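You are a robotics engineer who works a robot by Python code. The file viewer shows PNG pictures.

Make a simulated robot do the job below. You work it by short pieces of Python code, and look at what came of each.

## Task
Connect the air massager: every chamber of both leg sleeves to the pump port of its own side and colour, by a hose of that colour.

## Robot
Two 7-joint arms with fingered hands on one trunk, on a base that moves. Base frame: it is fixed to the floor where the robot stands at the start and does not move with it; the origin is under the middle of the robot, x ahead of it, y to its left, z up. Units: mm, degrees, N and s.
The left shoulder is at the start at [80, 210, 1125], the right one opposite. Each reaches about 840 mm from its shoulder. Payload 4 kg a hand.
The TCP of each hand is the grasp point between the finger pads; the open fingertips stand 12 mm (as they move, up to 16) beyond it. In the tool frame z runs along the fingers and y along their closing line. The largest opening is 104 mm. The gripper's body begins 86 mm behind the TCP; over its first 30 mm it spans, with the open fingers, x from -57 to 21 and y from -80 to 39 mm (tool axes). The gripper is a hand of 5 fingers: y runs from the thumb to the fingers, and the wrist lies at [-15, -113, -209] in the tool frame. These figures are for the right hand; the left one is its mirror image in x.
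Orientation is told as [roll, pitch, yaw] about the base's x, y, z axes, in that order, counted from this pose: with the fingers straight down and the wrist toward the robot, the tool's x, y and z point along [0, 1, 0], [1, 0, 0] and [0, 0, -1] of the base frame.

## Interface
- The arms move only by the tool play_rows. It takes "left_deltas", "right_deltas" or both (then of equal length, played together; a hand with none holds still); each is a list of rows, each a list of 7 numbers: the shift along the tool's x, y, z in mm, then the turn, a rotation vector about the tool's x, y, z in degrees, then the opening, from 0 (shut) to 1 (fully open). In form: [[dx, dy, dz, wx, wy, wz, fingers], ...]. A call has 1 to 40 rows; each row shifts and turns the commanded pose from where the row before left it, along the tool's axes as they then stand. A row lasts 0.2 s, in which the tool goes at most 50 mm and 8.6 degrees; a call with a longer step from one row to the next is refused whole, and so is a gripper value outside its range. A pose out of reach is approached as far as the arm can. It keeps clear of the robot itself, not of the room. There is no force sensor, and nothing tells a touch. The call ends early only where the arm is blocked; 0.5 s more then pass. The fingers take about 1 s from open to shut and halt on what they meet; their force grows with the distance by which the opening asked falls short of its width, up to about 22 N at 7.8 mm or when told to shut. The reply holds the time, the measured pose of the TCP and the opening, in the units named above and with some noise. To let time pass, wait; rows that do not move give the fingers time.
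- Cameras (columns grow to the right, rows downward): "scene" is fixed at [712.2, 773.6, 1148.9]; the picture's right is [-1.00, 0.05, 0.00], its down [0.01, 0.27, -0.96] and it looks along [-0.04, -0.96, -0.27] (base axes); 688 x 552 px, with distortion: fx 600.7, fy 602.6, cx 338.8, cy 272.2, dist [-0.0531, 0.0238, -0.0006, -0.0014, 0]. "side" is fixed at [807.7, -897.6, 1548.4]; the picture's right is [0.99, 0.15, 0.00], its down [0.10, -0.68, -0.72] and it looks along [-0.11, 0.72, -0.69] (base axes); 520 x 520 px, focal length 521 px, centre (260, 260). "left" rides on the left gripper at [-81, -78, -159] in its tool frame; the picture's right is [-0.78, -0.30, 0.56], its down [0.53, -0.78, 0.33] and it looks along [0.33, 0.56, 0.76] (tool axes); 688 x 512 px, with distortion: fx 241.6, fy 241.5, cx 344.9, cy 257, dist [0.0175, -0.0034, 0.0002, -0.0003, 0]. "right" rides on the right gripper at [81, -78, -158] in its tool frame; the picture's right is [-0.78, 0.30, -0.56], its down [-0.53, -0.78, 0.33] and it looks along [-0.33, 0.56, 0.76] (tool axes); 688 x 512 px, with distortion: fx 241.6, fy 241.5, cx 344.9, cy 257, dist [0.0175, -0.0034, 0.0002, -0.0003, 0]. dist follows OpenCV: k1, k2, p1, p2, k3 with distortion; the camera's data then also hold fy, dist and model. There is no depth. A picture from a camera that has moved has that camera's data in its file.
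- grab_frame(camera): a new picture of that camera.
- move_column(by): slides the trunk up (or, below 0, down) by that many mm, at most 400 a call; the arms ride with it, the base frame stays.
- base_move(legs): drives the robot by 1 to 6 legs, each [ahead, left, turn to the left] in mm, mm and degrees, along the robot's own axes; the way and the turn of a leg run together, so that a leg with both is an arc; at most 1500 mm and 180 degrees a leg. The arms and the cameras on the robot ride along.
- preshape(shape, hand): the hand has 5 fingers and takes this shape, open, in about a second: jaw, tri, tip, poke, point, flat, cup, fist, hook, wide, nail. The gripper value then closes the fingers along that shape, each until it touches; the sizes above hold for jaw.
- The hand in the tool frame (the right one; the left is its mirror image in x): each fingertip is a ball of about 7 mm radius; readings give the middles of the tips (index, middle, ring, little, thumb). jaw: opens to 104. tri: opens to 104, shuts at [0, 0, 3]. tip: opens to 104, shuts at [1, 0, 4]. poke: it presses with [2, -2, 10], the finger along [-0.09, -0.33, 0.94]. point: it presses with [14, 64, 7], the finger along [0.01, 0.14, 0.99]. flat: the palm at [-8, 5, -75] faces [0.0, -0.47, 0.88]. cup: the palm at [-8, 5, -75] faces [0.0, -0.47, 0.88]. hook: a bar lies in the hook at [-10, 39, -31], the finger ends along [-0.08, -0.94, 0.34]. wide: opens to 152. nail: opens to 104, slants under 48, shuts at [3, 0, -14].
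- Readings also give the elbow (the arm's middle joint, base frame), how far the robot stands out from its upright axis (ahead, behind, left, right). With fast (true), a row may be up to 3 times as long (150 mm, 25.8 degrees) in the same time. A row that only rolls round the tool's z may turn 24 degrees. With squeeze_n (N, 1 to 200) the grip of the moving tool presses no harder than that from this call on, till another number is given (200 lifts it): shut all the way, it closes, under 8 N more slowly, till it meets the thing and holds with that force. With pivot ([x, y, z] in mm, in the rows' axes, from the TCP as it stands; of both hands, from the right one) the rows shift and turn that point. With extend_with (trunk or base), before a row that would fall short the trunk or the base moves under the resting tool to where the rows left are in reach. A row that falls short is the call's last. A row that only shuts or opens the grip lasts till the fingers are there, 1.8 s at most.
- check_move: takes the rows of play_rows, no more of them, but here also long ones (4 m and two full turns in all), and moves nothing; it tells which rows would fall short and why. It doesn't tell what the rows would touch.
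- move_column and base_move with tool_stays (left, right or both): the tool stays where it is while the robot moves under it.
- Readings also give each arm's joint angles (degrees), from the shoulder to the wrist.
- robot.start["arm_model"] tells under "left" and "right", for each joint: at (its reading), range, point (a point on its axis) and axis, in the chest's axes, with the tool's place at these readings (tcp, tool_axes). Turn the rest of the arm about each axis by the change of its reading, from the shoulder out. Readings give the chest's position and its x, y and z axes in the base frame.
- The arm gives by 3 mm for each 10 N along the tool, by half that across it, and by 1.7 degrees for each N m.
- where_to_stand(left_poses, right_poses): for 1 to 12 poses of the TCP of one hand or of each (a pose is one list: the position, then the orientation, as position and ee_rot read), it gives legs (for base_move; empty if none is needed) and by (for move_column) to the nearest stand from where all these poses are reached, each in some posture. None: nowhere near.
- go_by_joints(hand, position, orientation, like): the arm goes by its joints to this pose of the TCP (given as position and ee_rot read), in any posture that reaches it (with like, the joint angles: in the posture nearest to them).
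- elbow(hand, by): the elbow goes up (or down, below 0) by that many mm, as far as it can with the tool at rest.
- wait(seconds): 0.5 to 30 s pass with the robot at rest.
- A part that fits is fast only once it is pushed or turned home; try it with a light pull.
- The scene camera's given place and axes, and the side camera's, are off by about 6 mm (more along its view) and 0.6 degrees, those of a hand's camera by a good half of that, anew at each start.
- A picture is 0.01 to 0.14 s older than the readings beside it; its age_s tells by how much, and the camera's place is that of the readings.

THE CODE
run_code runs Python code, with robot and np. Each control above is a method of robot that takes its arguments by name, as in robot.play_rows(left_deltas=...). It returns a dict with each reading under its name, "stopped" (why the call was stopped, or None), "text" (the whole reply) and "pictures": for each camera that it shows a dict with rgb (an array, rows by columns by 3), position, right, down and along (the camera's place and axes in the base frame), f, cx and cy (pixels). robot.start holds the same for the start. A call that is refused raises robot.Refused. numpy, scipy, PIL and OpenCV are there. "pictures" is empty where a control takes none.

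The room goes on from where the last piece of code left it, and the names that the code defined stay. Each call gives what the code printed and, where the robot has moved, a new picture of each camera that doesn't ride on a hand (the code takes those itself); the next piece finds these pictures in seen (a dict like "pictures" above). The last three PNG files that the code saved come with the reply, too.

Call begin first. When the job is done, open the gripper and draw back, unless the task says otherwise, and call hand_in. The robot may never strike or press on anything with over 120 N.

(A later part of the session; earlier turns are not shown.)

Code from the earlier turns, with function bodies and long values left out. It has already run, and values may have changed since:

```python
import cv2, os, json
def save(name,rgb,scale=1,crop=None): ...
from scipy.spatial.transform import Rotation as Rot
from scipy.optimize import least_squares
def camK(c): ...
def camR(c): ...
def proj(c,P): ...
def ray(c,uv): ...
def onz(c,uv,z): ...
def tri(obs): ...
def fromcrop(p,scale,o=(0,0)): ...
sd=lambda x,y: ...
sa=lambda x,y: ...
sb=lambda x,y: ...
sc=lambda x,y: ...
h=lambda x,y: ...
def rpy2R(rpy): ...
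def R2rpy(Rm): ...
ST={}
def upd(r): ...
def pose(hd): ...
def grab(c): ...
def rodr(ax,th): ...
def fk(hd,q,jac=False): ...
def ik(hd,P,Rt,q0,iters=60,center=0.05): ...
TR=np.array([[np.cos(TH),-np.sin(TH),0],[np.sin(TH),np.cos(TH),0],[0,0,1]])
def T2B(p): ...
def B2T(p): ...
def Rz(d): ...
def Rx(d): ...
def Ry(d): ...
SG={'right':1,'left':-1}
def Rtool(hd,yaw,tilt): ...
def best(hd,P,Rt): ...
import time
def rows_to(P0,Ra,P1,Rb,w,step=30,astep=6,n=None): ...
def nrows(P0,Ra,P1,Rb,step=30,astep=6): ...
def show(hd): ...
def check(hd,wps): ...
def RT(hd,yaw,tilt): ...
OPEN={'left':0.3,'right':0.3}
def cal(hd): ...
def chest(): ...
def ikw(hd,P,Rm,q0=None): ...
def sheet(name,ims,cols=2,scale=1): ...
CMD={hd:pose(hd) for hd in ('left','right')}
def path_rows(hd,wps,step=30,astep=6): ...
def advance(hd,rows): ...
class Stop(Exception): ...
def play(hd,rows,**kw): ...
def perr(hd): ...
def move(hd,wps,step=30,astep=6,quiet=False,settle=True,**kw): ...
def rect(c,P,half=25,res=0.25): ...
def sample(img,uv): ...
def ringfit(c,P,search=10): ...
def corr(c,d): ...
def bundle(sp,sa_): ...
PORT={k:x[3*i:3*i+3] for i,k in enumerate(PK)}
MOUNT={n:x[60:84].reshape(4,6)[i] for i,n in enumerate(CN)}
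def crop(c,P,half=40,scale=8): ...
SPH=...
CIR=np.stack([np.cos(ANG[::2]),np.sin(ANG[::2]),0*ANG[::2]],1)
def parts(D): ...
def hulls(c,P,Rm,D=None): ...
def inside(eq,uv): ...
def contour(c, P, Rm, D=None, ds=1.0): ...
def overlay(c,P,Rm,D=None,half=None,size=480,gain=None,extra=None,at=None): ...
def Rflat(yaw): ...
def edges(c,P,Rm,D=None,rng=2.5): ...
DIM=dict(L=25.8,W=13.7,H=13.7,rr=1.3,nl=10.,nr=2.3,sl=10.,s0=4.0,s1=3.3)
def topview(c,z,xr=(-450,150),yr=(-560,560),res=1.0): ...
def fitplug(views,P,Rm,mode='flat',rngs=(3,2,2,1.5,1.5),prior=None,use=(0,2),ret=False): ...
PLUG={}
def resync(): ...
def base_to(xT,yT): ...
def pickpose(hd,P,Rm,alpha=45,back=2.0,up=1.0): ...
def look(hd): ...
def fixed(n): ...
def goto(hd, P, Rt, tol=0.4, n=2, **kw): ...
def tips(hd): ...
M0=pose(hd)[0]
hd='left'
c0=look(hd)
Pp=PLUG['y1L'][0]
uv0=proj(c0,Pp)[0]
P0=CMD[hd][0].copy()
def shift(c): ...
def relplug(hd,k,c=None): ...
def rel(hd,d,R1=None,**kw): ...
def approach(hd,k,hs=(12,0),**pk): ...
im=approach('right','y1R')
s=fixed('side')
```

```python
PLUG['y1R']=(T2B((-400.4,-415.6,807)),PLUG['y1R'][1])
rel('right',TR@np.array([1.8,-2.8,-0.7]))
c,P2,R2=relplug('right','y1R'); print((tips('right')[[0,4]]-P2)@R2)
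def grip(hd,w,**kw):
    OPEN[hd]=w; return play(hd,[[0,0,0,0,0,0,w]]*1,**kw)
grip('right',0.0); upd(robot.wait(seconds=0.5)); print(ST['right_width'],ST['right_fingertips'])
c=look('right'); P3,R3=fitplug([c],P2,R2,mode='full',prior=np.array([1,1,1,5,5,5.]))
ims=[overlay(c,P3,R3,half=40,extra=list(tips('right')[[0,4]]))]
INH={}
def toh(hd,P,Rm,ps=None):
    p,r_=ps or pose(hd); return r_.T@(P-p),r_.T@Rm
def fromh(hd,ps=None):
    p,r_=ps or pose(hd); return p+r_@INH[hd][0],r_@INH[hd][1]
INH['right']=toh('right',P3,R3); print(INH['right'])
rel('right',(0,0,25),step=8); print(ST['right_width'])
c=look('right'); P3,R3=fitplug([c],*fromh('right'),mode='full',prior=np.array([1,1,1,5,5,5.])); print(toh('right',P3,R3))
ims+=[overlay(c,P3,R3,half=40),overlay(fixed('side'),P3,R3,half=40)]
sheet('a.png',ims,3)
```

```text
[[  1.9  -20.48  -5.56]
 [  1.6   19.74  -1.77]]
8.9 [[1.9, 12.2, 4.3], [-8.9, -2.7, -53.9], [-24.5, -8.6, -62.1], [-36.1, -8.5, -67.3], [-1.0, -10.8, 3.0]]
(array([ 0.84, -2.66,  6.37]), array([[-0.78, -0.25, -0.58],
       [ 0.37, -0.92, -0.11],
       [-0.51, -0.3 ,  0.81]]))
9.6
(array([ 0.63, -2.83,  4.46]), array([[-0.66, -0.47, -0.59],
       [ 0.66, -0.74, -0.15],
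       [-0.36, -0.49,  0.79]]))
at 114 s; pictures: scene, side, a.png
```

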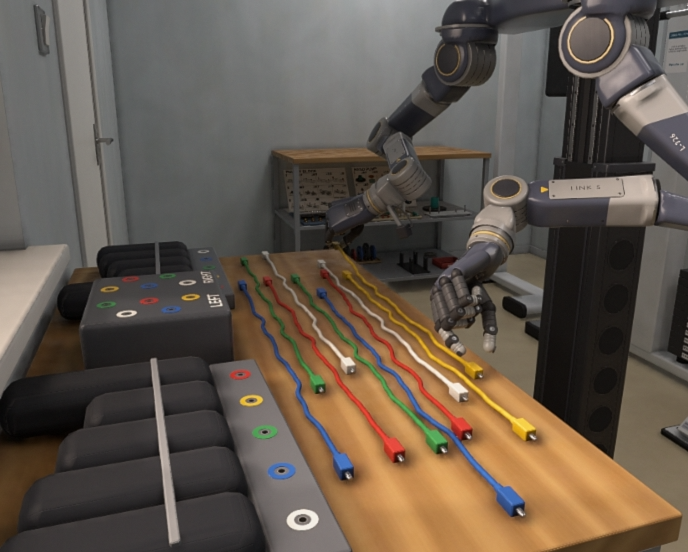

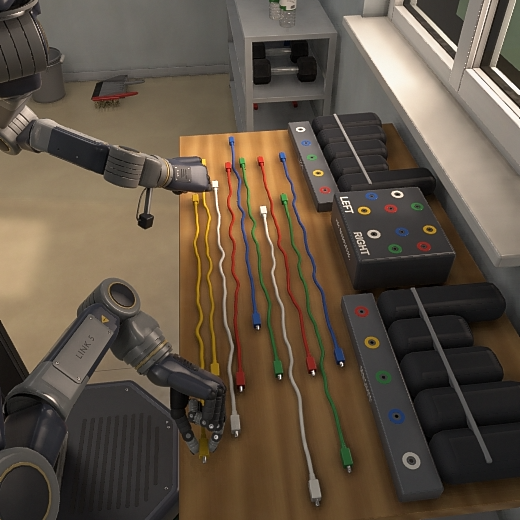

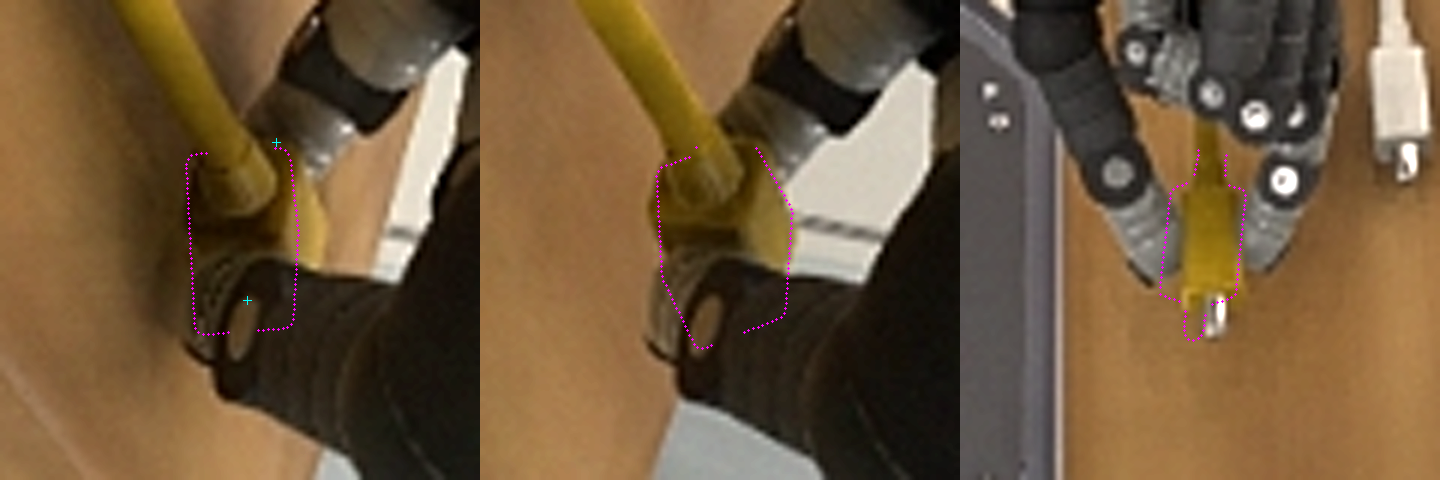

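```python
def capsules(hd):
    P,Rm=pose(hd); t=np.array(ST[hd+'_fingertips']); s=SG[hd]
    th=[t[4],t[4]+[0,-14,-21],t[4]+[0,-30,-52],np.array([0,-52,-90])]
    ix=[t[0],t[0]+[1*s,13,-17],t[0]+[3*s,24,-40],np.array([8*s,28,-82])]
    out=[]
    for ch,rs in ((th,(8,9.5,13)),(ix,(7.5,8.5,9))):
        for i in range(3): out.append((P+Rm@ch[i],P+Rm@ch[i+1],rs[i]))
    for j,(xk,zk) in enumerate(((-10,-31),(-28,-35),(-46,-50))):
        k=np.array([xk*s,36,zk]); out.append((P+Rm@k,P+Rm@np.array([xk*s,28,-82]),9)); out.append((P+Rm@k,P+Rm@np.array([xk*s,5,zk-4]),9))
    return out
def occluded(c,W,caps,mar=0.8):
    o=c['position']; d=W-o; Ln=np.linalg.norm(d,axis=1); d=d/Ln[:,None]; bad=np.zeros(len(W),bool)
    for a,b,r in caps:
        for t in np.linspace(0,1,max(2,int(np.linalg.norm(b-a)/3))):
            q=a+t*(b-a)-o; s=np.clip(d@q,0,Ln); bad|=np.linalg.norm(q-s[:,None]*d,axis=1)<r+mar
    return bad
COLS={'y':(215,175,30),'r':(200,40,35),'g':(45,150,60),'b':(45,95,190),'w':(220,215,210)}
def member(rgb,col):
    x=rgb.astype(np.float32)+4; R_,G_,B_=x[...,0],x[...,1],x[...,2]; S=(R_+G_+B_)/3
    if col=='y': return (G_-0.35*R_-0.65*B_*1.3)/(S+12)*1.6
    if col=='r': return (R_-1.3*G_+0.3*B_)/(S+12)*0.8
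    if col=='g': return (G_-0.7*R_-0.3*B_)/(S+12)*1.2
    if col=='b': return (B_-0.6*R_-0.4*G_)/(S+12)*1.0
    return np.log(np.minimum(np.minimum(R_,G_),B_)+10)*0.8
def edges(c,P,Rm,D=None,rng=2.5,col=None):
    m,nr,k,p=contour(c,P,Rm,D)
    H,W=c['rgb'].shape[:2]; ok=(p.min(1)>3)&(p[:,0]<W-4)&(p[:,1]<H-4)&(k!=1)
    if c.get('caps'): ok&=~occluded(c,P+m@Rm.T,c['caps'])
    m,nr,k,p=m[ok],nr[ok],k[ok],p[ok]
    if len(p)==0: return m,nr,k,p,np.zeros(0)
    t=np.arange(-rng,rng+.01,0.25); img=c['rgb'].astype(np.float32)
    a=sample(img,p[:,None]+(t[None,:,None]+0.6)*nr[:,None]); b=sample(img,p[:,None]+(t[None,:,None]-0.6)*nr[:,None])
    d=np.sqrt(a)-np.sqrt(b); lum=d.mean(2,keepdims=True); g=np.sqrt(((d-lum)**2).sum(2)+(0.6 if col=='w' else 0.15)*3*lum[...,0]**2)+1e-6
    if col:
        sg=member(b,col)-member(a,col)
        g=g*(np.clip(sg/0.06,0.02,1) if col!='w' else np.where(sg>0,1,0.5))
    j=np.clip((g*np.exp(-0.5*(t/rng)**2)).argmax(1),1,len(t)-2); ii=np.arange(len(p))
    w=g**4*(np.abs(t[None]-t[j][:,None])<=0.76); tt=(w*t).sum(1)/w.sum(1)
    return m,nr,k,(p+tt[:,None]*nr),g[ii,j]
def fitplug(views,P,Rm,mode='full',rngs=(3,2.5,2,1.5,1.5),prior=None,col=None,ref=None):
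    P=np.array(P,float); P0,Rp=ref or (P.copy(),Rm.copy())
    for rng in rngs:
        E=[edges(c,P,Rm,None,rng,col) for c in views]
        def mk(u):
            if mode=='flat': return P+np.r_[u[:2],0],Rz(u[2])@Rm
            return P+u[:3],Rot.from_rotvec(np.radians(u[3:])).as_matrix()@Rm
        Wt=[np.minimum(1,g/np.percentile(g,60))*np.where(k==2,0.6,1) if len(g) else g for m,nr,k,q,g in E]
        def res(u):
            p,r_=mk(u); r=[np.zeros(1)]
            for c,(m,nr,k,q,g),w in zip(views,E,Wt):
                if len(m):
                    e=((proj(c,p+m@r_.T)-q)*nr).sum(1); r.append(w*np.sign(e)*0.5*np.sqrt(np.log1p((e/0.5)**2)))
            if prior is not None:
                r.append(0.6*((p-P0)@Rp)/prior[:3]); r.append(0.6*np.degrees(Rot.from_matrix(Rp.T@r_).as_rotvec())/prior[3:])
            return np.concatenate(r)
        o=least_squares(res,np.zeros(3 if mode=='flat' else 6),max_nfev=12); P,Rm=mk(o.x)
    global SCORE
    SCORE=[(len(g),round(float(np.mean(np.abs(((proj(c,P+m@Rm.T)-q)*nr).sum(1))<0.5)),2) if len(g) else 0) for c,(m,nr,k,q,g) in zip(views,E)]
    return P,Rm
def look(hd):
    c=corr(grab(hd),MOUNT[hd]) if hd in CMD else fixed(hd)
    c['hand']=hd; c['poses']={h_:pose(h_) for h_ in CMD}; c['caps']=capsules('left')+capsules('right')
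    return c
def relplug(hd,k,c=None):
    c=c or look(hd)
    P2,R2=fitplug([c],*PLUG[k],prior=np.array([1,1,1,2,.3,.3]),col=k[0])
    return c,P2,R2
def nominal(hd,alpha=45,back=2.):
    a=np.radians(alpha); n=np.array([-SG[hd]*np.cos(a),0,np.sin(a)]); y=np.array([0,1.,0])
    t=np.array(ST[hd+'_fingertips']); G=(t[0]+t[4])/2
    return G+back*n,np.stack([np.cross(y,n),y,n],1)
INH['right']=nominal('right')
c=look('right'); s=look('side'); P3,R3=fitplug([c,s],*fromh('right'),prior=np.array([2,1,2,4,8,4.]),col='y'); print(toh('right',P3,R3),SCORE)
ex=[q for a,b,r in c['caps'][12:18] for q in (a,b)]
ims=[overlay(c,P3,R3,half=50,extra=ex),overlay(s,P3,R3,half=50,extra=ex)]
ims.append(approach('left','y1L')); ims.append(overlay(look('scene'),*PLUG['y1L'],half=40))
sheet('a.png',ims,2)
```

```text
(array([ 1.29, -1.  ,  4.23]), array([[ 0.72,  0.03, -0.69],
       [-0.03,  1.  ,  0.01],
       [ 0.69,  0.01,  0.72]])) [(48, 0.69), (36, 0.64)]
 plug [-396.4   218.8   808.92] step [  1.54  -0.11 -14.7 ]
 plug [-397.2   218.66  808.95] step [ -2.6    0.41 -13.28]
 tips rel plug (up,side,along) [[  0.22  20.08  -3.81]
 [  1.8  -21.43  -4.23]] w 24.8
at 116 s; pictures: scene, side, a.png
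```

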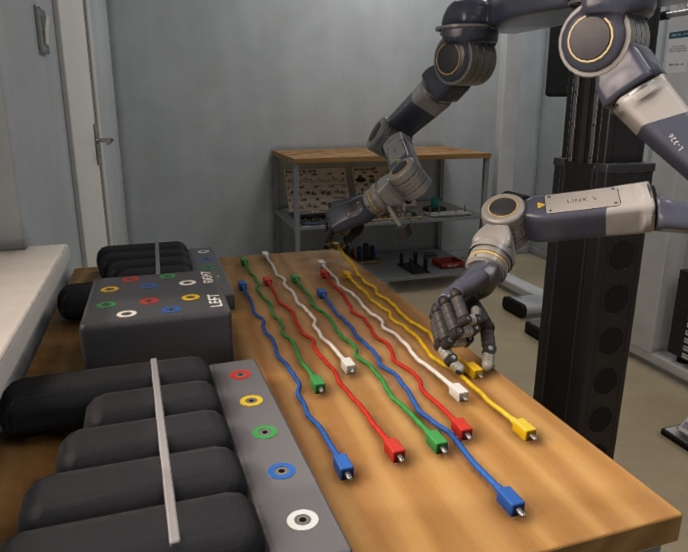

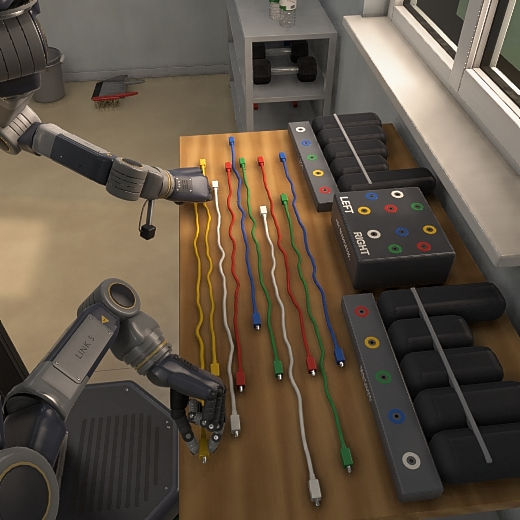

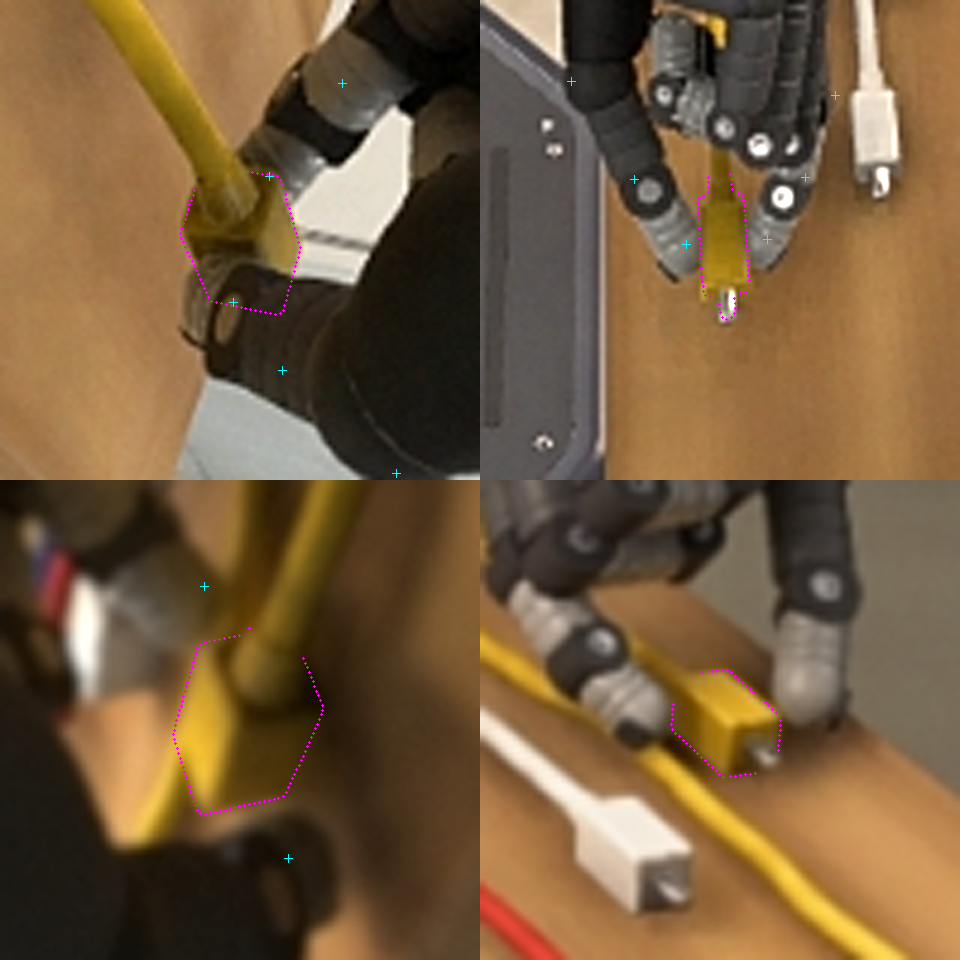

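```python
grip('left',0.0); upd(robot.wait(seconds=0.5)); print(ST['left_width'],ST['left_fingertips'])
rel('left',(0,0,25),step=8); print(ST['left_width'],ST['left_fingertips'])
INH['left']=nominal('left')
c=look('left'); s=look('scene'); P3,R3=fitplug([c,s],*fromh('left'),prior=np.array([2,1,2,4,8,4.]),col='y'); print(toh('left',P3,R3),SCORE)
INH['left']=toh('left',P3,R3)
sheet('a.png',[overlay(c,P3,R3,half=40),overlay(s,P3,R3,half=40)],2)
```

```text
3.1 [[0.7, 14.7, 5.6], [9.0, -3.1, -53.2], [25.6, -7.0, -63.0], [36.9, -8.0, -68.2], [-0.6, -8.4, 3.1]]
3.0 [[-0.8, 13.6, 4.5], [7.9, -2.4, -57.7], [24.9, -4.2, -66.2], [37.1, -5.3, -70.0], [-0.6, -8.4, 3.1]]
(array([0.32, 2.66, 9.55]), array([[ 0.72, -0.01,  0.69],
       [ 0.06,  1.  , -0.05],
       [-0.69,  0.07,  0.72]])) [(29, 0.97), (30, 0.93)]
at 119 s; pictures: scene, side, a.png
```

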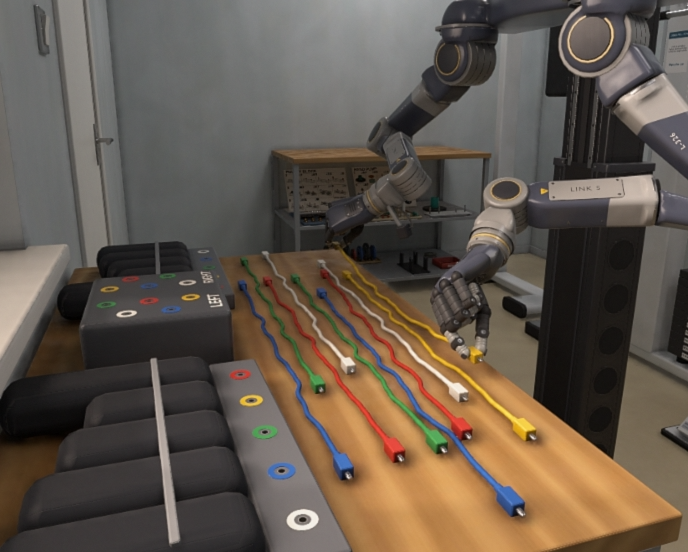

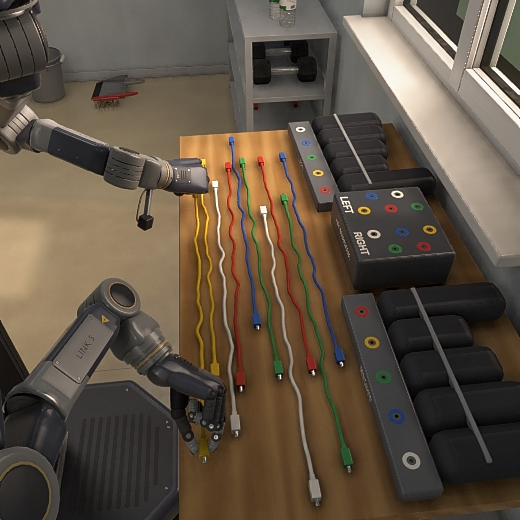

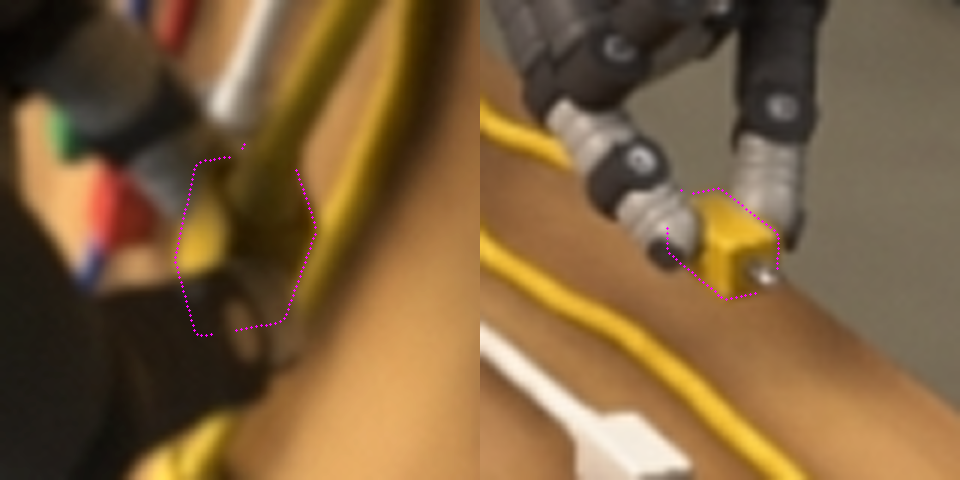

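```python
def move2(L_,R_,step=30,astep=6,quiet=False,**kw):
    T={'left':L_,'right':R_}
    T={hd:(np.array(t[0],float),CMD[hd][1] if t[1] is None else t[1]) for hd,t in T.items()}
    n=max(nrows(*CMD[hd],*T[hd],step,astep) for hd in T)
    rows={hd:rows_to(*CMD[hd],*T[hd],OPEN[hd],n=n)+[[0,0,0,0,0,0,OPEN[hd]]]*2 for hd in T}
    t=robot.check_move(left_deltas=rows['left'][:40],right_deltas=rows['right'][:40])['text']
    if not t.startswith('every row'): print(t); raise Stop('check')
    for i in range(0,n+2,40):
        r=upd(robot.play_rows(left_deltas=rows['left'][i:i+40],right_deltas=rows['right'][i:i+40],**kw))
        for hd in T: advance(hd,rows[hd][i:i+40])
        if r['stopped']: print(r['text']); resync(); raise Stop(r['stopped'])
    if not quiet:
        for hd in T: show(hd); print('  err',*perr(hd))
move2((T2B((-390,180,930)),RT('left',0,20)),(T2B((-390,-385,930)),RT('right',0,20)),step=20,astep=4)
a=look('side');b=look('scene')
move2((T2B((-300,80,1060)),RT('left',25,-45)),(T2B((-300,-320,1060)),RT('right',-25,-45)),step=20,astep=4)
sheet('a.png',[a['rgb'],b['rgb'],look('left')['rgb'],look('right')['rgb']],2)
```

```text
left T [-387.61  180.78  929.4 ] rpy [20.2 -0.2 14.7] w 3.0 q [-60. -27.  59. 136.  -0. -86.   4.] elb [-745.  205.  971.]
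  err [-2.11 -1.36  0.6 ] [-0.24  0.14 -0.  ]
right T [-391.85 -383.93  929.7 ] rpy [-19.9   0.   14.7] w 9.4 q [  82.   59. -118.  137.    8.  -91.   51.] elb [-639. -594. 1086.]
  err [ 2.06 -0.56  0.3 ] [-0.1  -0.03 -0.  ]
left T [-299.66   78.61 1061.9 ] rpy [-45.   -0.2  39.7] w 2.7 q [-98. -31. 114. 132.  46. -81.  56.] elb [-654.  236.  971.]
  err [-0.68  1.25 -1.9 ] [-0.13  0.15  0.  ]
right T [-299.6  -319.95 1057.8 ] rpy [ 45.1  -0.1 -10.5] w 9.4 q [ 90.  41. -78. 132.  49. -72.  64.] elb [-677. -523. 1002.]
  err [-0.38 -0.15  2.2 ] [-0.08  0.12  0.2 ]
at 127 s; pictures: scene, side, a.png
```

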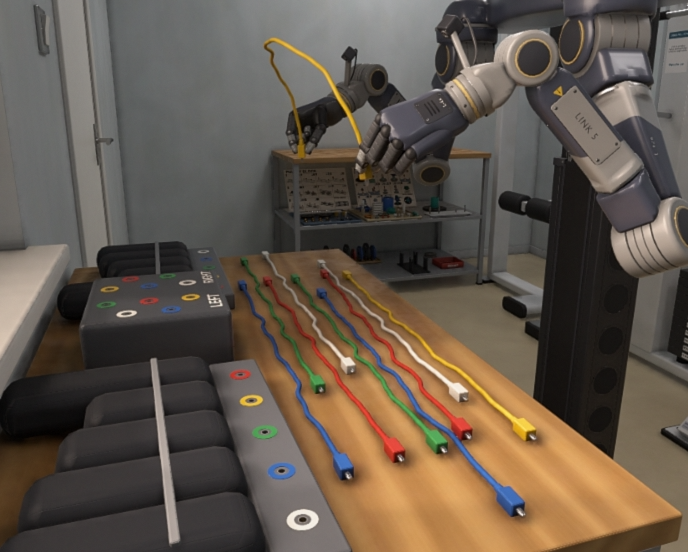

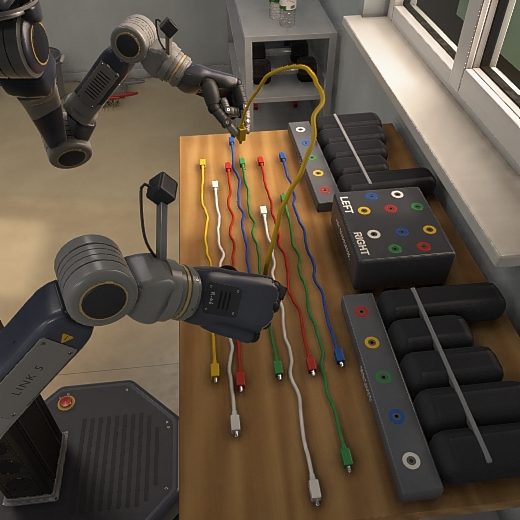

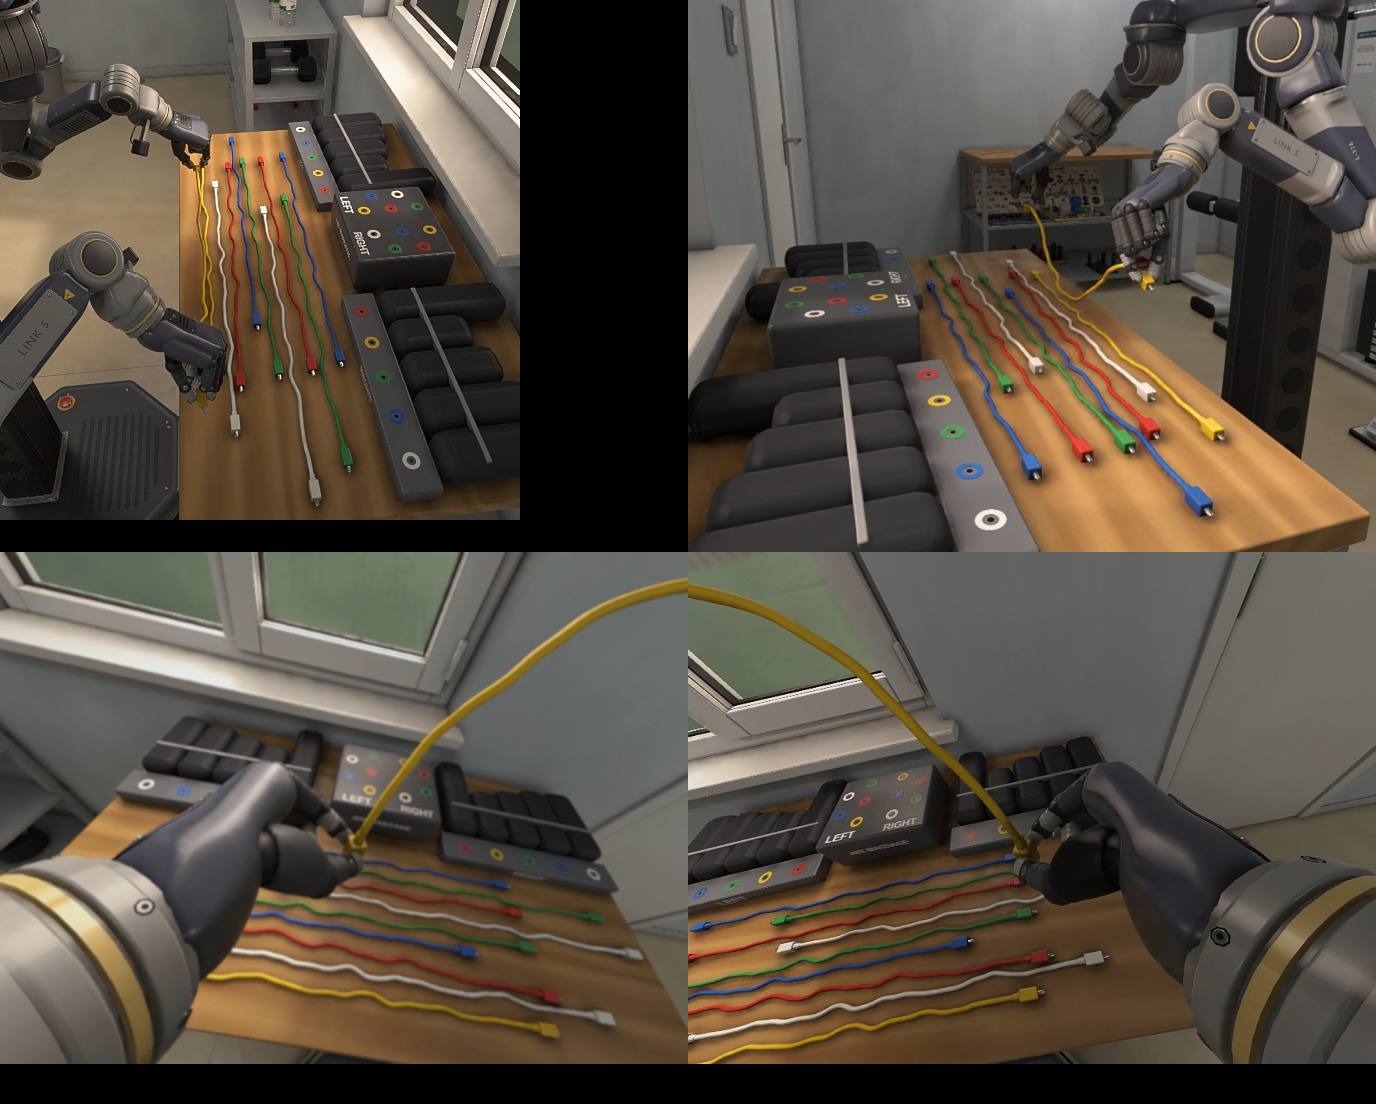

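```python
def inhand(hd,col,views,upd_=True,prior=(2,1,2,4,10,4.),search=(0,)):
    best_=None
    ref=fromh(hd)
    for da in search:
        P,Rm=ref; t=tips(hd)[[0,4]].mean(0); dR=rodr(Rm[:,1],np.radians(da))
        P1,R1=t+dR@(P-t),dR@Rm
        P3,R3=fitplug(views,P1,R1,prior=np.array(prior),col=col)
        sc_=sum(a*b for a,b in SCORE)/max(1,sum(a for a,b in SCORE))
        if best_ is None or sc_>best_[0]: best_=(sc_,P3,R3,SCORE)
    sc_,P3,R3,S_=best_
    a,b=toh(hd,P3,R3); n=b[:,2]
    print(hd,'inhand',a,'alpha %.1f'%np.degrees(np.arctan2(n[2],-SG[hd]*n[0])),'side %.1f'%np.degrees(np.arcsin(n[1])),'roll %.1f'%np.degrees(np.arcsin(b[1,0])),'axis(T)',R3[:,2]@TR,S_)
    if upd_: INH[hd]=(a,b)
    return P3,R3
l,rr,a,b=look('left'),look('right'),look('scene'),look('side')
PL_=inhand('left','y',[l,a,b],search=(-20,-10,0,10,20)); PR_=inhand('right','y',[rr,a],search=(-20,-10,0,10,20))
sheet('a.png',[overlay(c,*PL_,half=35) for c in (l,a,b)]+[overlay(c,*PR_,half=35) for c in (rr,a,b)],3)
print(ST['left_fingertips'],ST['right_fingertips'])
```

```text
left inhand [0.97 2.39 7.37] alpha 46.9 side -1.7 roll 4.9 axis(T) [-0.01 -0.04 -1.  ] [(31, 0.81), (18, 0.78), (29, 0.41)]
right inhand [-0.75 -0.89  4.03] alpha 36.1 side -1.9 roll -1.2 axis(T) [-0.09 -0.13 -0.99] [(55, 0.8), (29, 0.76)]
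[[-1.0, 12.4, 4.5], [7.9, -2.4, -57.7], [24.9, -4.2, -66.2], [37.1, -5.3, -70.0], [-0.2, -8.8, 2.7]] [[0.8, 12.1, 4.1], [-7.9, -1.7, -58.9], [-24.5, -5.8, -66.4], [-38.1, -6.7, -70.6], [0.3, -11.9, 2.6]]
at 127 s; pictures: a.png
```

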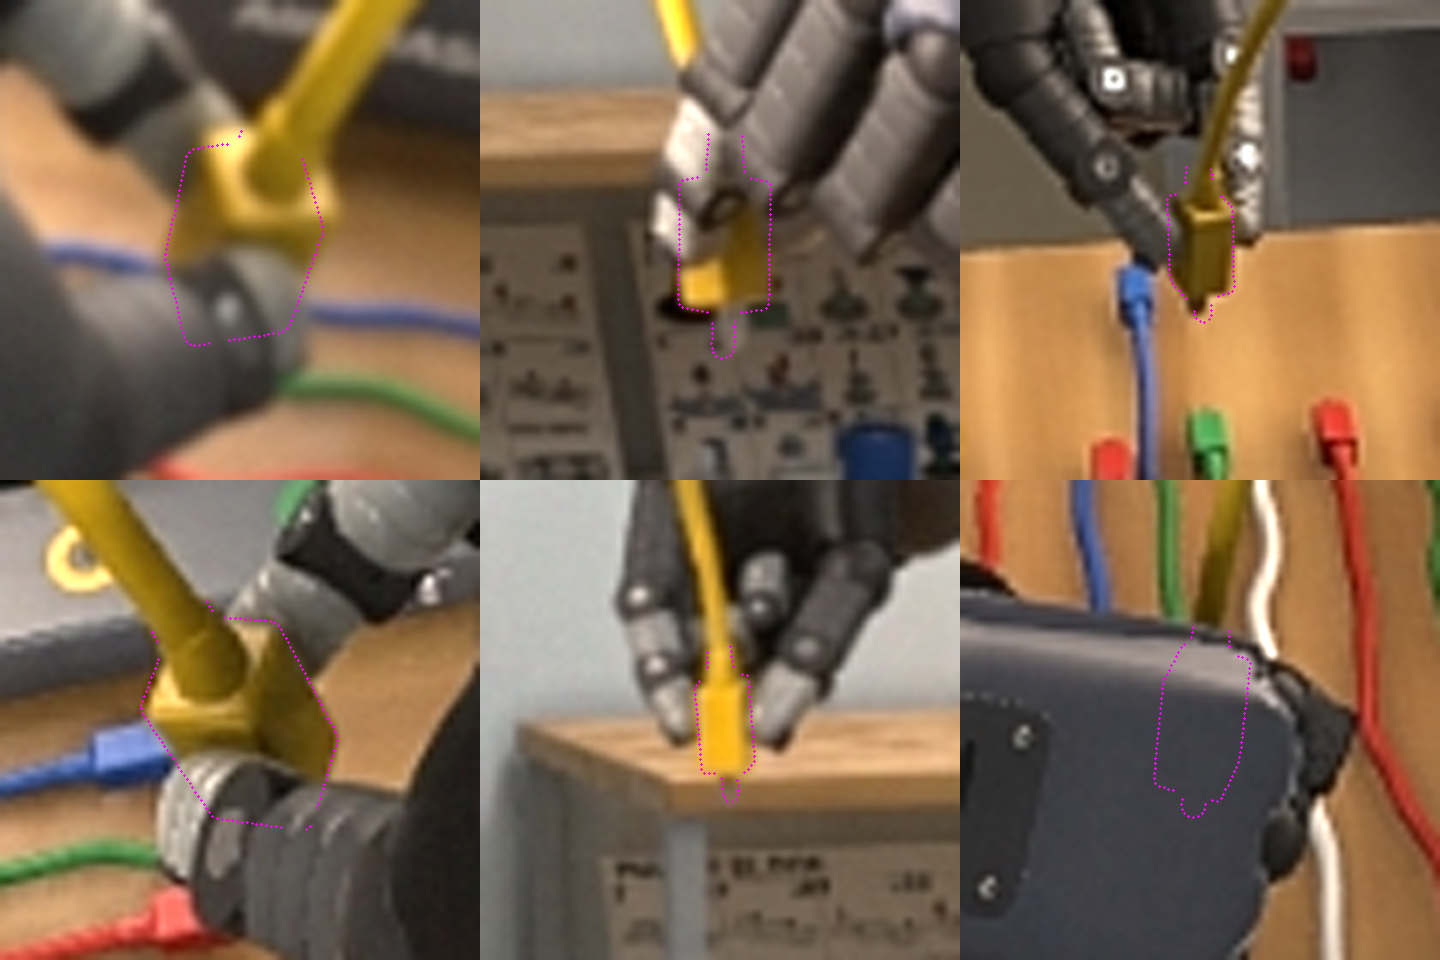

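```python
THR={'y':(0.36,0.1),'r':(0.6,0.15),'g':(0.4,0.12),'b':(0.4,0.1)}
def prep(c,P,col,half_mm=34,ss=3):
    dist=(P-c['position'])@camR(c)[2]
    uv=proj(c,P)[0]; X=(P-c['position'])@camR(c).T
    half=int(max(12,half_mm*c['f']/dist*(1+0.5*(X[0]**2+X[1]**2)/X[2]**2)))
    im,o=crop(c,P,half,ss); n=im.shape[0]
    if col=='w':
        x_=im.astype(float); mn=x_.min(2); sat=(x_.max(2)-mn)/(x_.max(2)+10)
        lv=c.get('wlev') or np.percentile(mn,97)*0.55
        s=np.minimum(np.tanh((mn-lv)/(0.25*lv)),np.tanh((0.3-sat)/0.08))
    else: s=np.tanh((member(im,col)-THR[col][0])/THR[col][1])
    s[im.sum(2)==0]=0
    tp=lambda q:((q-o+0.5)*ss-0.5)
    occ=np.zeros((n,n),np.uint8); d0=np.linalg.norm(P-c['position'])
    for a,b,r in c.get('caps',[]):
        for t in np.linspace(0,1,max(2,int(np.linalg.norm(b-a)/3))):
            q=a+t*(b-a); dq=np.linalg.norm(q-c['position']); Xq=(q-c['position'])@camR(c).T
            if dq<d0+4 and Xq[2]>20 and np.hypot(Xq[0],Xq[1])<2*Xq[2]:
                cv2.fillConvexPoly(occ,cv2.convexHull(np.clip(tp(proj(c,q+SPH*(r+0.7))),-5000,5000).astype(np.int32)),1)
    s[(occ>0)&(s<0)]*=0.03
    if col=='w': s[(occ>0)]*=0.03
    ring=np.zeros((n,n),np.uint8)
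    for k,Q in PORT.items():
        if k[2]==col and np.linalg.norm(Q-P)<200:
            cv2.fillConvexPoly(ring,cv2.convexHull(np.clip(tp(proj(c,Q+14.5*CIR)),-5000,5000).astype(np.int32)),1)
            cv2.fillConvexPoly(ring,cv2.convexHull(np.clip(tp(proj(c,Q+6*CIR)),-5000,5000).astype(np.int32)),0)
    s[(ring>0)&(s>0)]*=0.05
    K,d=camK(c)
    return dict(s=s.astype(np.float32),o=np.array(o),ss=ss,n=n,K=K,d=d,rv=cv2.Rodrigues(camR(c))[0],tv=-camR(c)@c['position'],w=(dist/c['f'])**1.0/ss**2)
def simple_parts():
    D=DIM; hs=np.array([D['H']/2,D['W']/2,D['L']/2]); pts=[]
    for cc in [[a,b,c] for a in(-1,1) for b in(-1,1) for c in(-1,1)]:
        for j in range(3):
            e=np.full(3,0.75); e[j]=0; pts.append(np.array(cc)*(hs-e))
    return np.r_[pts,CIR[::2]*D['s0']+[0,0,-D['L']/2],CIR[::2]*D['s1']+[0,0,-D['L']/2-D['sl']*0.7]]
SP=simple_parts()
def rscore(pr,P,Rm):
    W=P+SP@Rm.T; tot=0
    for v in pr:
        uv=cv2.projectPoints(W,v['rv'],v['tv'],v['K'],v['d'])[0][:,0]
        q=np.round((((uv-v['o']+0.5)*v['ss']-0.5))*8).astype(np.int32); m=np.zeros((v['n'],v['n']),np.uint8)
        cv2.fillConvexPoly(m,cv2.convexHull(q[:24]),1,8,3); cv2.fillConvexPoly(m,cv2.convexHull(q[24:]),1,8,3)
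        tot+=v['w']*cv2.mean(v['s'],m)[0]*cv2.countNonZero(m)
    return tot
def regionfit(views,P,Rm,col,prior,iters=14,N=110,seed=0):
    pr=[prep(c,P,col) for c in views]; rs=np.random.RandomState(seed); prior=np.array(prior,float)
    mu=np.zeros(6); C=np.diag(prior**2)
    mk=lambda u:(P+Rm@u[:3],Rm@Rot.from_rotvec(np.radians(u[3:])).as_matrix())
    for it in range(iters):
        U=rs.multivariate_normal(mu,C,N); U[0]=mu
        sc_=np.array([rscore(pr,*mk(u))-1.5*((u/prior)**2).sum() for u in U])
        E=U[np.argsort(-sc_)[:N//6]]; dd=E-mu; mu=E.mean(0); C=0.35*C+0.65*(dd.T@dd/len(E))
    return mk(mu)
def register(c,maxd=520):
    obs=[]
    for k,P in PORT.items():
        if np.linalg.norm(P-c['position'])>maxd or k in USED: continue
        if occluded(c,P+14*CIR[::3],c.get('caps',[]),0).any(): continue
        f=ringfit(c,P,search=3)
        if f is not None and f[1]<0.1 and f[2]>12 and np.linalg.norm(f[3]-P)<5: obs.append((P,f[0],k))
    if not obs: print('  no rings for',c['hand']); return c
    W=np.array([o[0] for o in obs]); U=np.array([o[1] for o in obs])
    o=least_squares(lambda d:np.r_[(proj(corr(c,d),W)-U).ravel()/0.1,d/np.array([.8,.8,.8,.15,.15,.15])],np.zeros(6),loss='soft_l1')
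    c2=corr(c,o.x); c2['reg']=(len(obs),float(np.abs(proj(c2,W)-U).mean()))
    # true hand pose = camera correction applied to the reading
    dR=camR(c2).T@camR(c); p,r_=c['poses'][c['hand']]
    c2['true']=(c2['position']+dR@(p-c['position']),dR@r_)
    return c2
USED=set()
def inhand(hd,col,views,upd_=True,prior=(2,1,2,3,10,3.),ps=None,quiet=False):
    P,Rm=fromh(hd,ps)
    P1,R1=regionfit(views,P,Rm,col,prior)
    P3,R3=fitplug(views,P1,R1,rngs=(1.5,1.25,1.25),prior=np.array([1,1,1,3,3,3.]),col=col)
    a,b=toh(hd,P3,R3,ps); n=b[:,2]
    if not quiet: print(hd,'inhand',a,'alpha %.1f'%np.degrees(np.arctan2(n[2],-SG[hd]*n[0])),'side %.1f'%np.degrees(np.arcsin(n[1])),'roll %.1f'%np.degrees(np.arcsin(b[1,0])),'axis(T)',R3[:,2]@TR,SCORE,'edge-region tip',(P3+22.9*R3[:,2]-P1-22.9*R1[:,2]))
    if upd_: INH[hd]=(a,b)
    return P3,R3
t0=time.time()
l2,r2=register(l),register(rr); print(l2.get('reg'),r2.get('reg'),l2['true'][0]-pose('left')[0],r2['true'][0]-pose('right')[0],time.time()-t0)
PL_=inhand('left','y',[l2,a,b]); PR_=inhand('right','y',[r2,a]); print(time.time()-t0)
sheet('a.png',[overlay(c,*PL_,half=35) for c in (l2,a,b)]+[overlay(c,*PR_,half=35) for c in (r2,a)],3)
```

```text
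(3, 0.030497866188127887) (1, 0.0022958386576021894) [-0.   -0.6   0.31] [ 0.01 -0.25 -0.09] 0.25127720832824707
left inhand [-1.17  2.19  6.02] alpha 46.2 side -4.5 roll 9.1 axis(T) [-0.06 -0.05 -1.  ] [(36, 0.58), (16, 0.62), (32, 0.5)] edge-region tip [-1.94  2.79 -0.93]
right inhand [-0.74 -1.07  3.26] alpha 38.4 side -1.3 roll -4.0 axis(T) [-0.07 -0.09 -0.99] [(48, 0.73), (29, 0.72)] edge-region tip [-1.04 -4.81 -0.49]
2.0186009407043457
at 127 s; pictures: a.png
```

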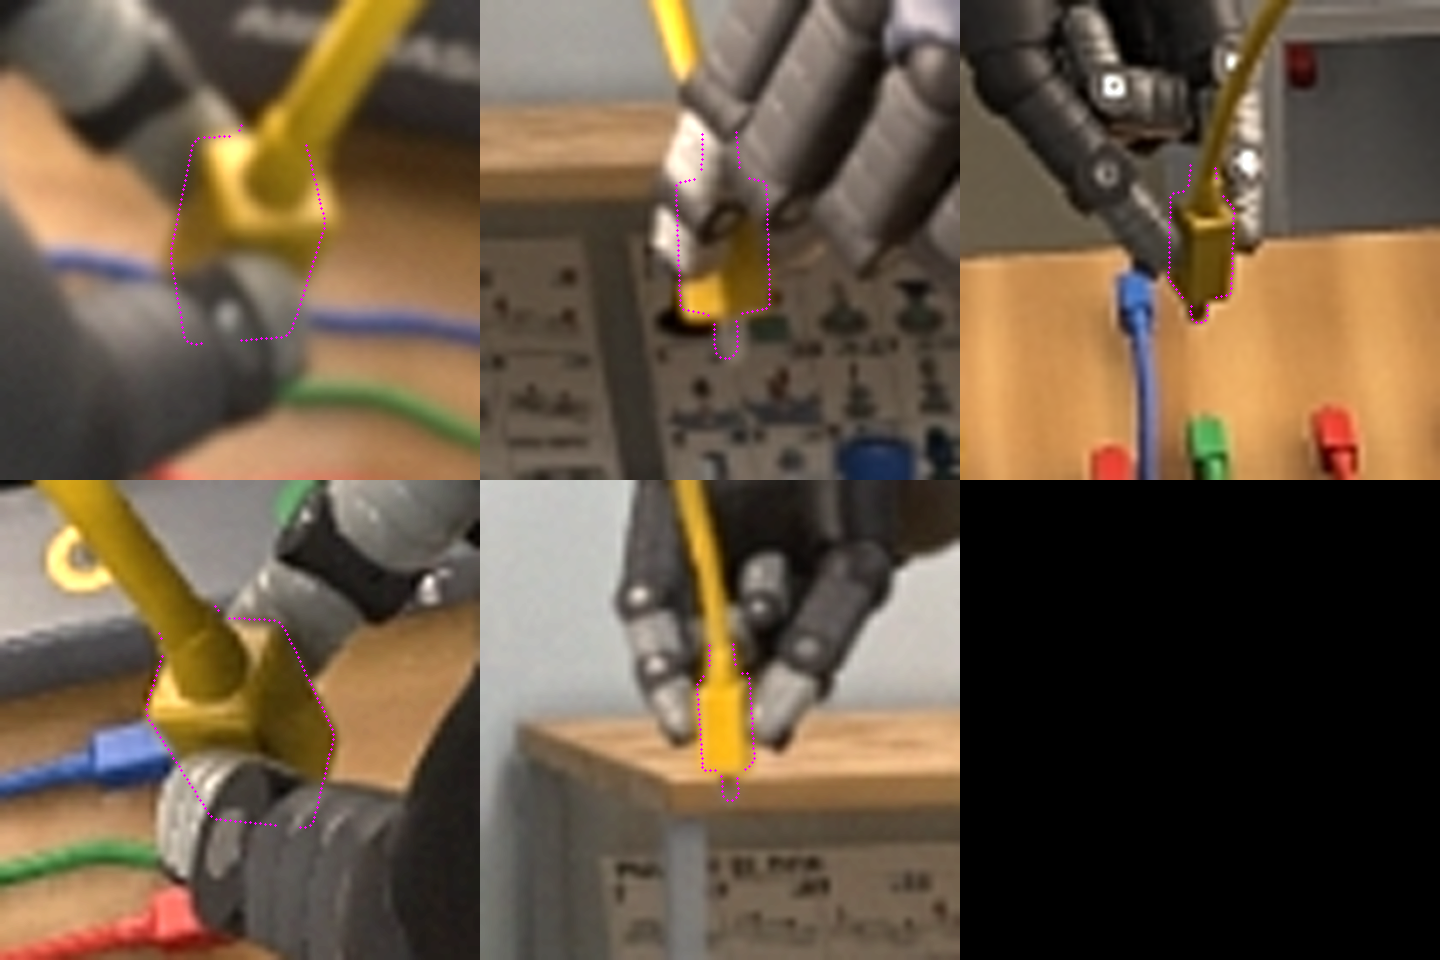

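```python
ims=[]
for hd,c in (('left',l2),('right',r2)):
    P,Rm=fromh(hd); v=prep(c,P,'y')
    ims.append(cv2.resize(np.repeat(((v['s']+1)*127).astype(np.uint8)[...,None],3,2),(480,480)))
    P1,R1=regionfit([c],P,Rm,'y',(2,1,2,3,10,3.),iters=25,N=200); ims.append(overlay(c,P1,R1,half=35))
    print(rscore([v],P,Rm),rscore([v],P1,R1)); a_,b_=toh(hd,P1,R1); print(a_,b_[:,2])
    P3,R3=fitplug([c],P1,R1,rngs=(1.5,1.25,1.25),prior=np.array([1,1,1,3,3,3.]),col='y'); ims.append(overlay(c,P3,R3,half=35))
    a_,b_=toh(hd,P3,R3); print(a_,b_[:,2],SCORE)
sheet('a.png',ims,3)
```

```text
55.53598011599526 84.78650433417766
[-3.29  2.93  5.55] [ 0.55 -0.09  0.83]
[-2.63  1.99  6.23] [ 0.59 -0.05  0.81] [(46, 0.52)]
62.94277154211168 76.3037013804099
[-0.91 -1.05  4.17] [-0.65  0.02  0.76]
[-2.08 -1.35  3.71] [-0.74  0.02  0.67] [(46, 0.57)]
at 127 s; pictures: a.png
```

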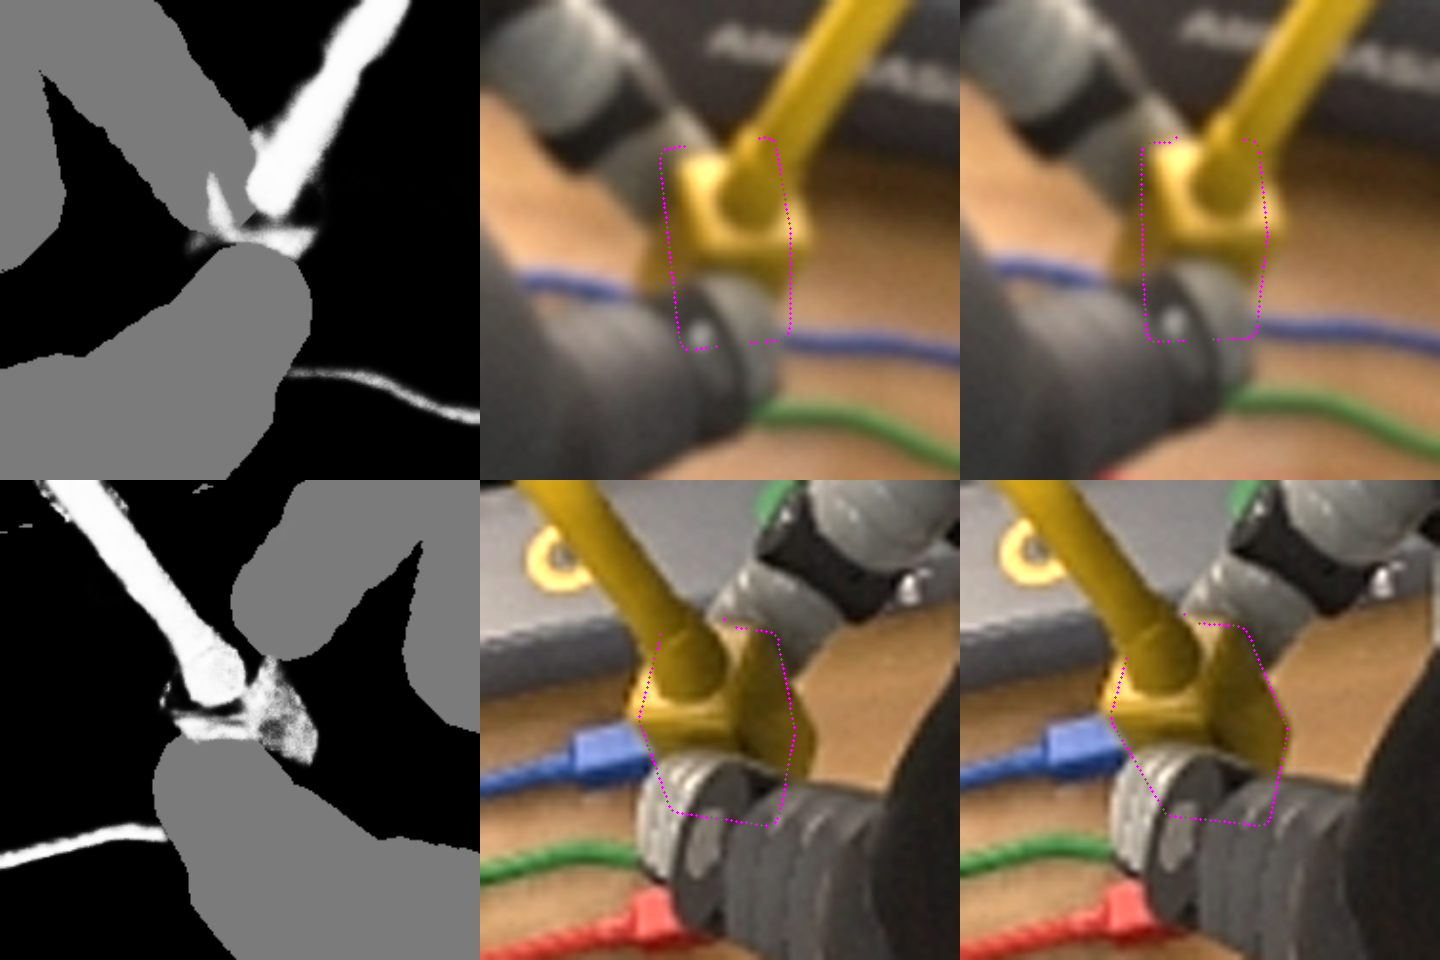

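```python
def member(rgb,col):
    x=rgb.astype(np.float32); R_,G_,B_=x[...,0],x[...,1],x[...,2]; S=(R_+G_+B_)/3+12
    if col=='y': return np.minimum(np.minimum(((G_-B_)-0.63*(R_-B_))/S*5,((R_-B_)/S-0.36)*1.2),(R_-0.93*G_)/S*3)
    if col=='r': return np.minimum(((R_-G_)-0.7*(R_-B_))/S*2.5,((R_-G_)/S-0.33)*1.2)
    if col=='g': return ((G_-0.8*R_-0.2*B_)/S-0.2)*1.5
    if col=='b': return ((B_-0.6*R_-0.4*G_)/S-0.33)*1.2
    return np.log(np.minimum(np.minimum(R_,G_),B_)+10)*0.8
THR={k:(0.0,0.1) for k in 'yrgb'}
ims=[]
for hd,c in (('left',l2),('right',r2)):
    P,Rm=fromh(hd); v=prep(c,P,'y')
    ims.append(cv2.resize(np.repeat(((v['s']+1)*127).astype(np.uint8)[...,None],3,2),(480,480)))
    P1,R1=regionfit([c],P,Rm,'y',(2,1,2,3,10,3.),iters=25,N=200); ims.append(overlay(c,P1,R1,half=35))
    a_,b_=toh(hd,P1,R1); print(a_,b_[:,2])
    P3,R3=fitplug([c],P1,R1,rngs=(1.5,1.25,1.25),prior=np.array([1,1,1,3,3,3.]),col='y'); ims.append(overlay(c,P3,R3,half=35))
    a_,b_=toh(hd,P3,R3); print(a_,b_[:,2],SCORE); INH[hd]=(a_,b_)
sheet('a.png',ims,3,0.7)
TIP=DIM['L']/2+DIM['nl']
def minrot(a,b):
    v=np.cross(a,b); s=np.linalg.norm(v)
    return np.eye(3) if s<1e-9 else rodr(v,np.arctan2(s,a@b))
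def over(hd,Q,hgt,yaw):
    a,b=INH[hd]; Rn=RT(hd,yaw,-45); Rt=minrot(Rn@b[:,2],np.array([0,0,-1.]))@Rn
    return np.array(Q)+[0,0,hgt]-Rt@(a+TIP*b[:,2]),Rt
move2(over('left',PORT['PRy'],70,40),(T2B((-50,-290,980)),RT('right',-10,-50)),step=25)
move2(over('left',PORT['PRy'],25,40),(T2B((-30,-250,925)),RT('right',-5,-50)),step=20)
l,rr,a,b=register(look('left')),register(look('right')),look('scene'),look('side'); print(l.get('reg'),rr.get('reg'))
PL_=inhand('left','y',[l,rr,a,b],ps=l.get('true'))
print('tip-port',(PL_[0]+TIP*PL_[1][:,2]-PORT['PRy'])@TR)
sheet('b.png',[overlay(c,*PL_,size=400) for c in (l,rr,a,b)],4)
sheet('c.png',[l['rgb'],rr['rgb']],2)
```

```text
[-5.02  3.63  4.26] [ 0.74 -0.07  0.67]
[-3.67  2.88  3.84] [ 0.76 -0.04  0.65] [(41, 0.66)]
[ 0.04 -0.58  3.01] [-0.8  -0.04  0.6 ]
[-1.06 -1.33  3.22] [-0.8  -0.03  0.6 ] [(53, 0.79)]
left hand would fall short: row 4, 5, 6, 7, 8, 9, 10, 11, 12, 13, 14, 15, 16 (row 4: joint 1, 2 at its end (1 is at the shoulder); short by 14.0 mm and 1.0 degrees; another posture of the arm reaches the last pose; with extend_with the robot looks for a place from which the rows are in reach)
left fingertips at the last pose, as now bent (base frame): [[1025.0, -66.0, 977.0], [972.0, -49.0, 1011.0], [957.0, -40.0, 1003.0], [948.0, -35.0, 996.0], [1011.0, -83.0, 977.0]]
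right fingertips at the last pose, as now bent (base frame): [[988.0, -343.0, 977.0], [978.0, -398.0, 1011.0], [976.0, -414.0, 1003.0], [976.0, -426.0, 997.0], [964.0, -346.0, 977.0]]
Traceback (most recent call last):
  File "code30", line 26, in <module>
    move2(over('left',PORT['PRy'],70,40),(T2B((-50,-290,980)),RT('right',-10,-50)),step=25)
    ~~~~~^^^^^^^^^^^^^^^^^^^^^^^^^^^^^^^^^^^^^^^^^^^^^^^^^^^^^^^^^^^^^^^^^^^^^^^^^^^^^^^^^^
  File "code26", line 8, in move2
    if not t.startswith('every row'): print(t); raise Stop('check')
                                                ^^^^^^^^^^^^^^^^^^^
Stop: check
at 127 s; pictures: scene, side, a.png
```

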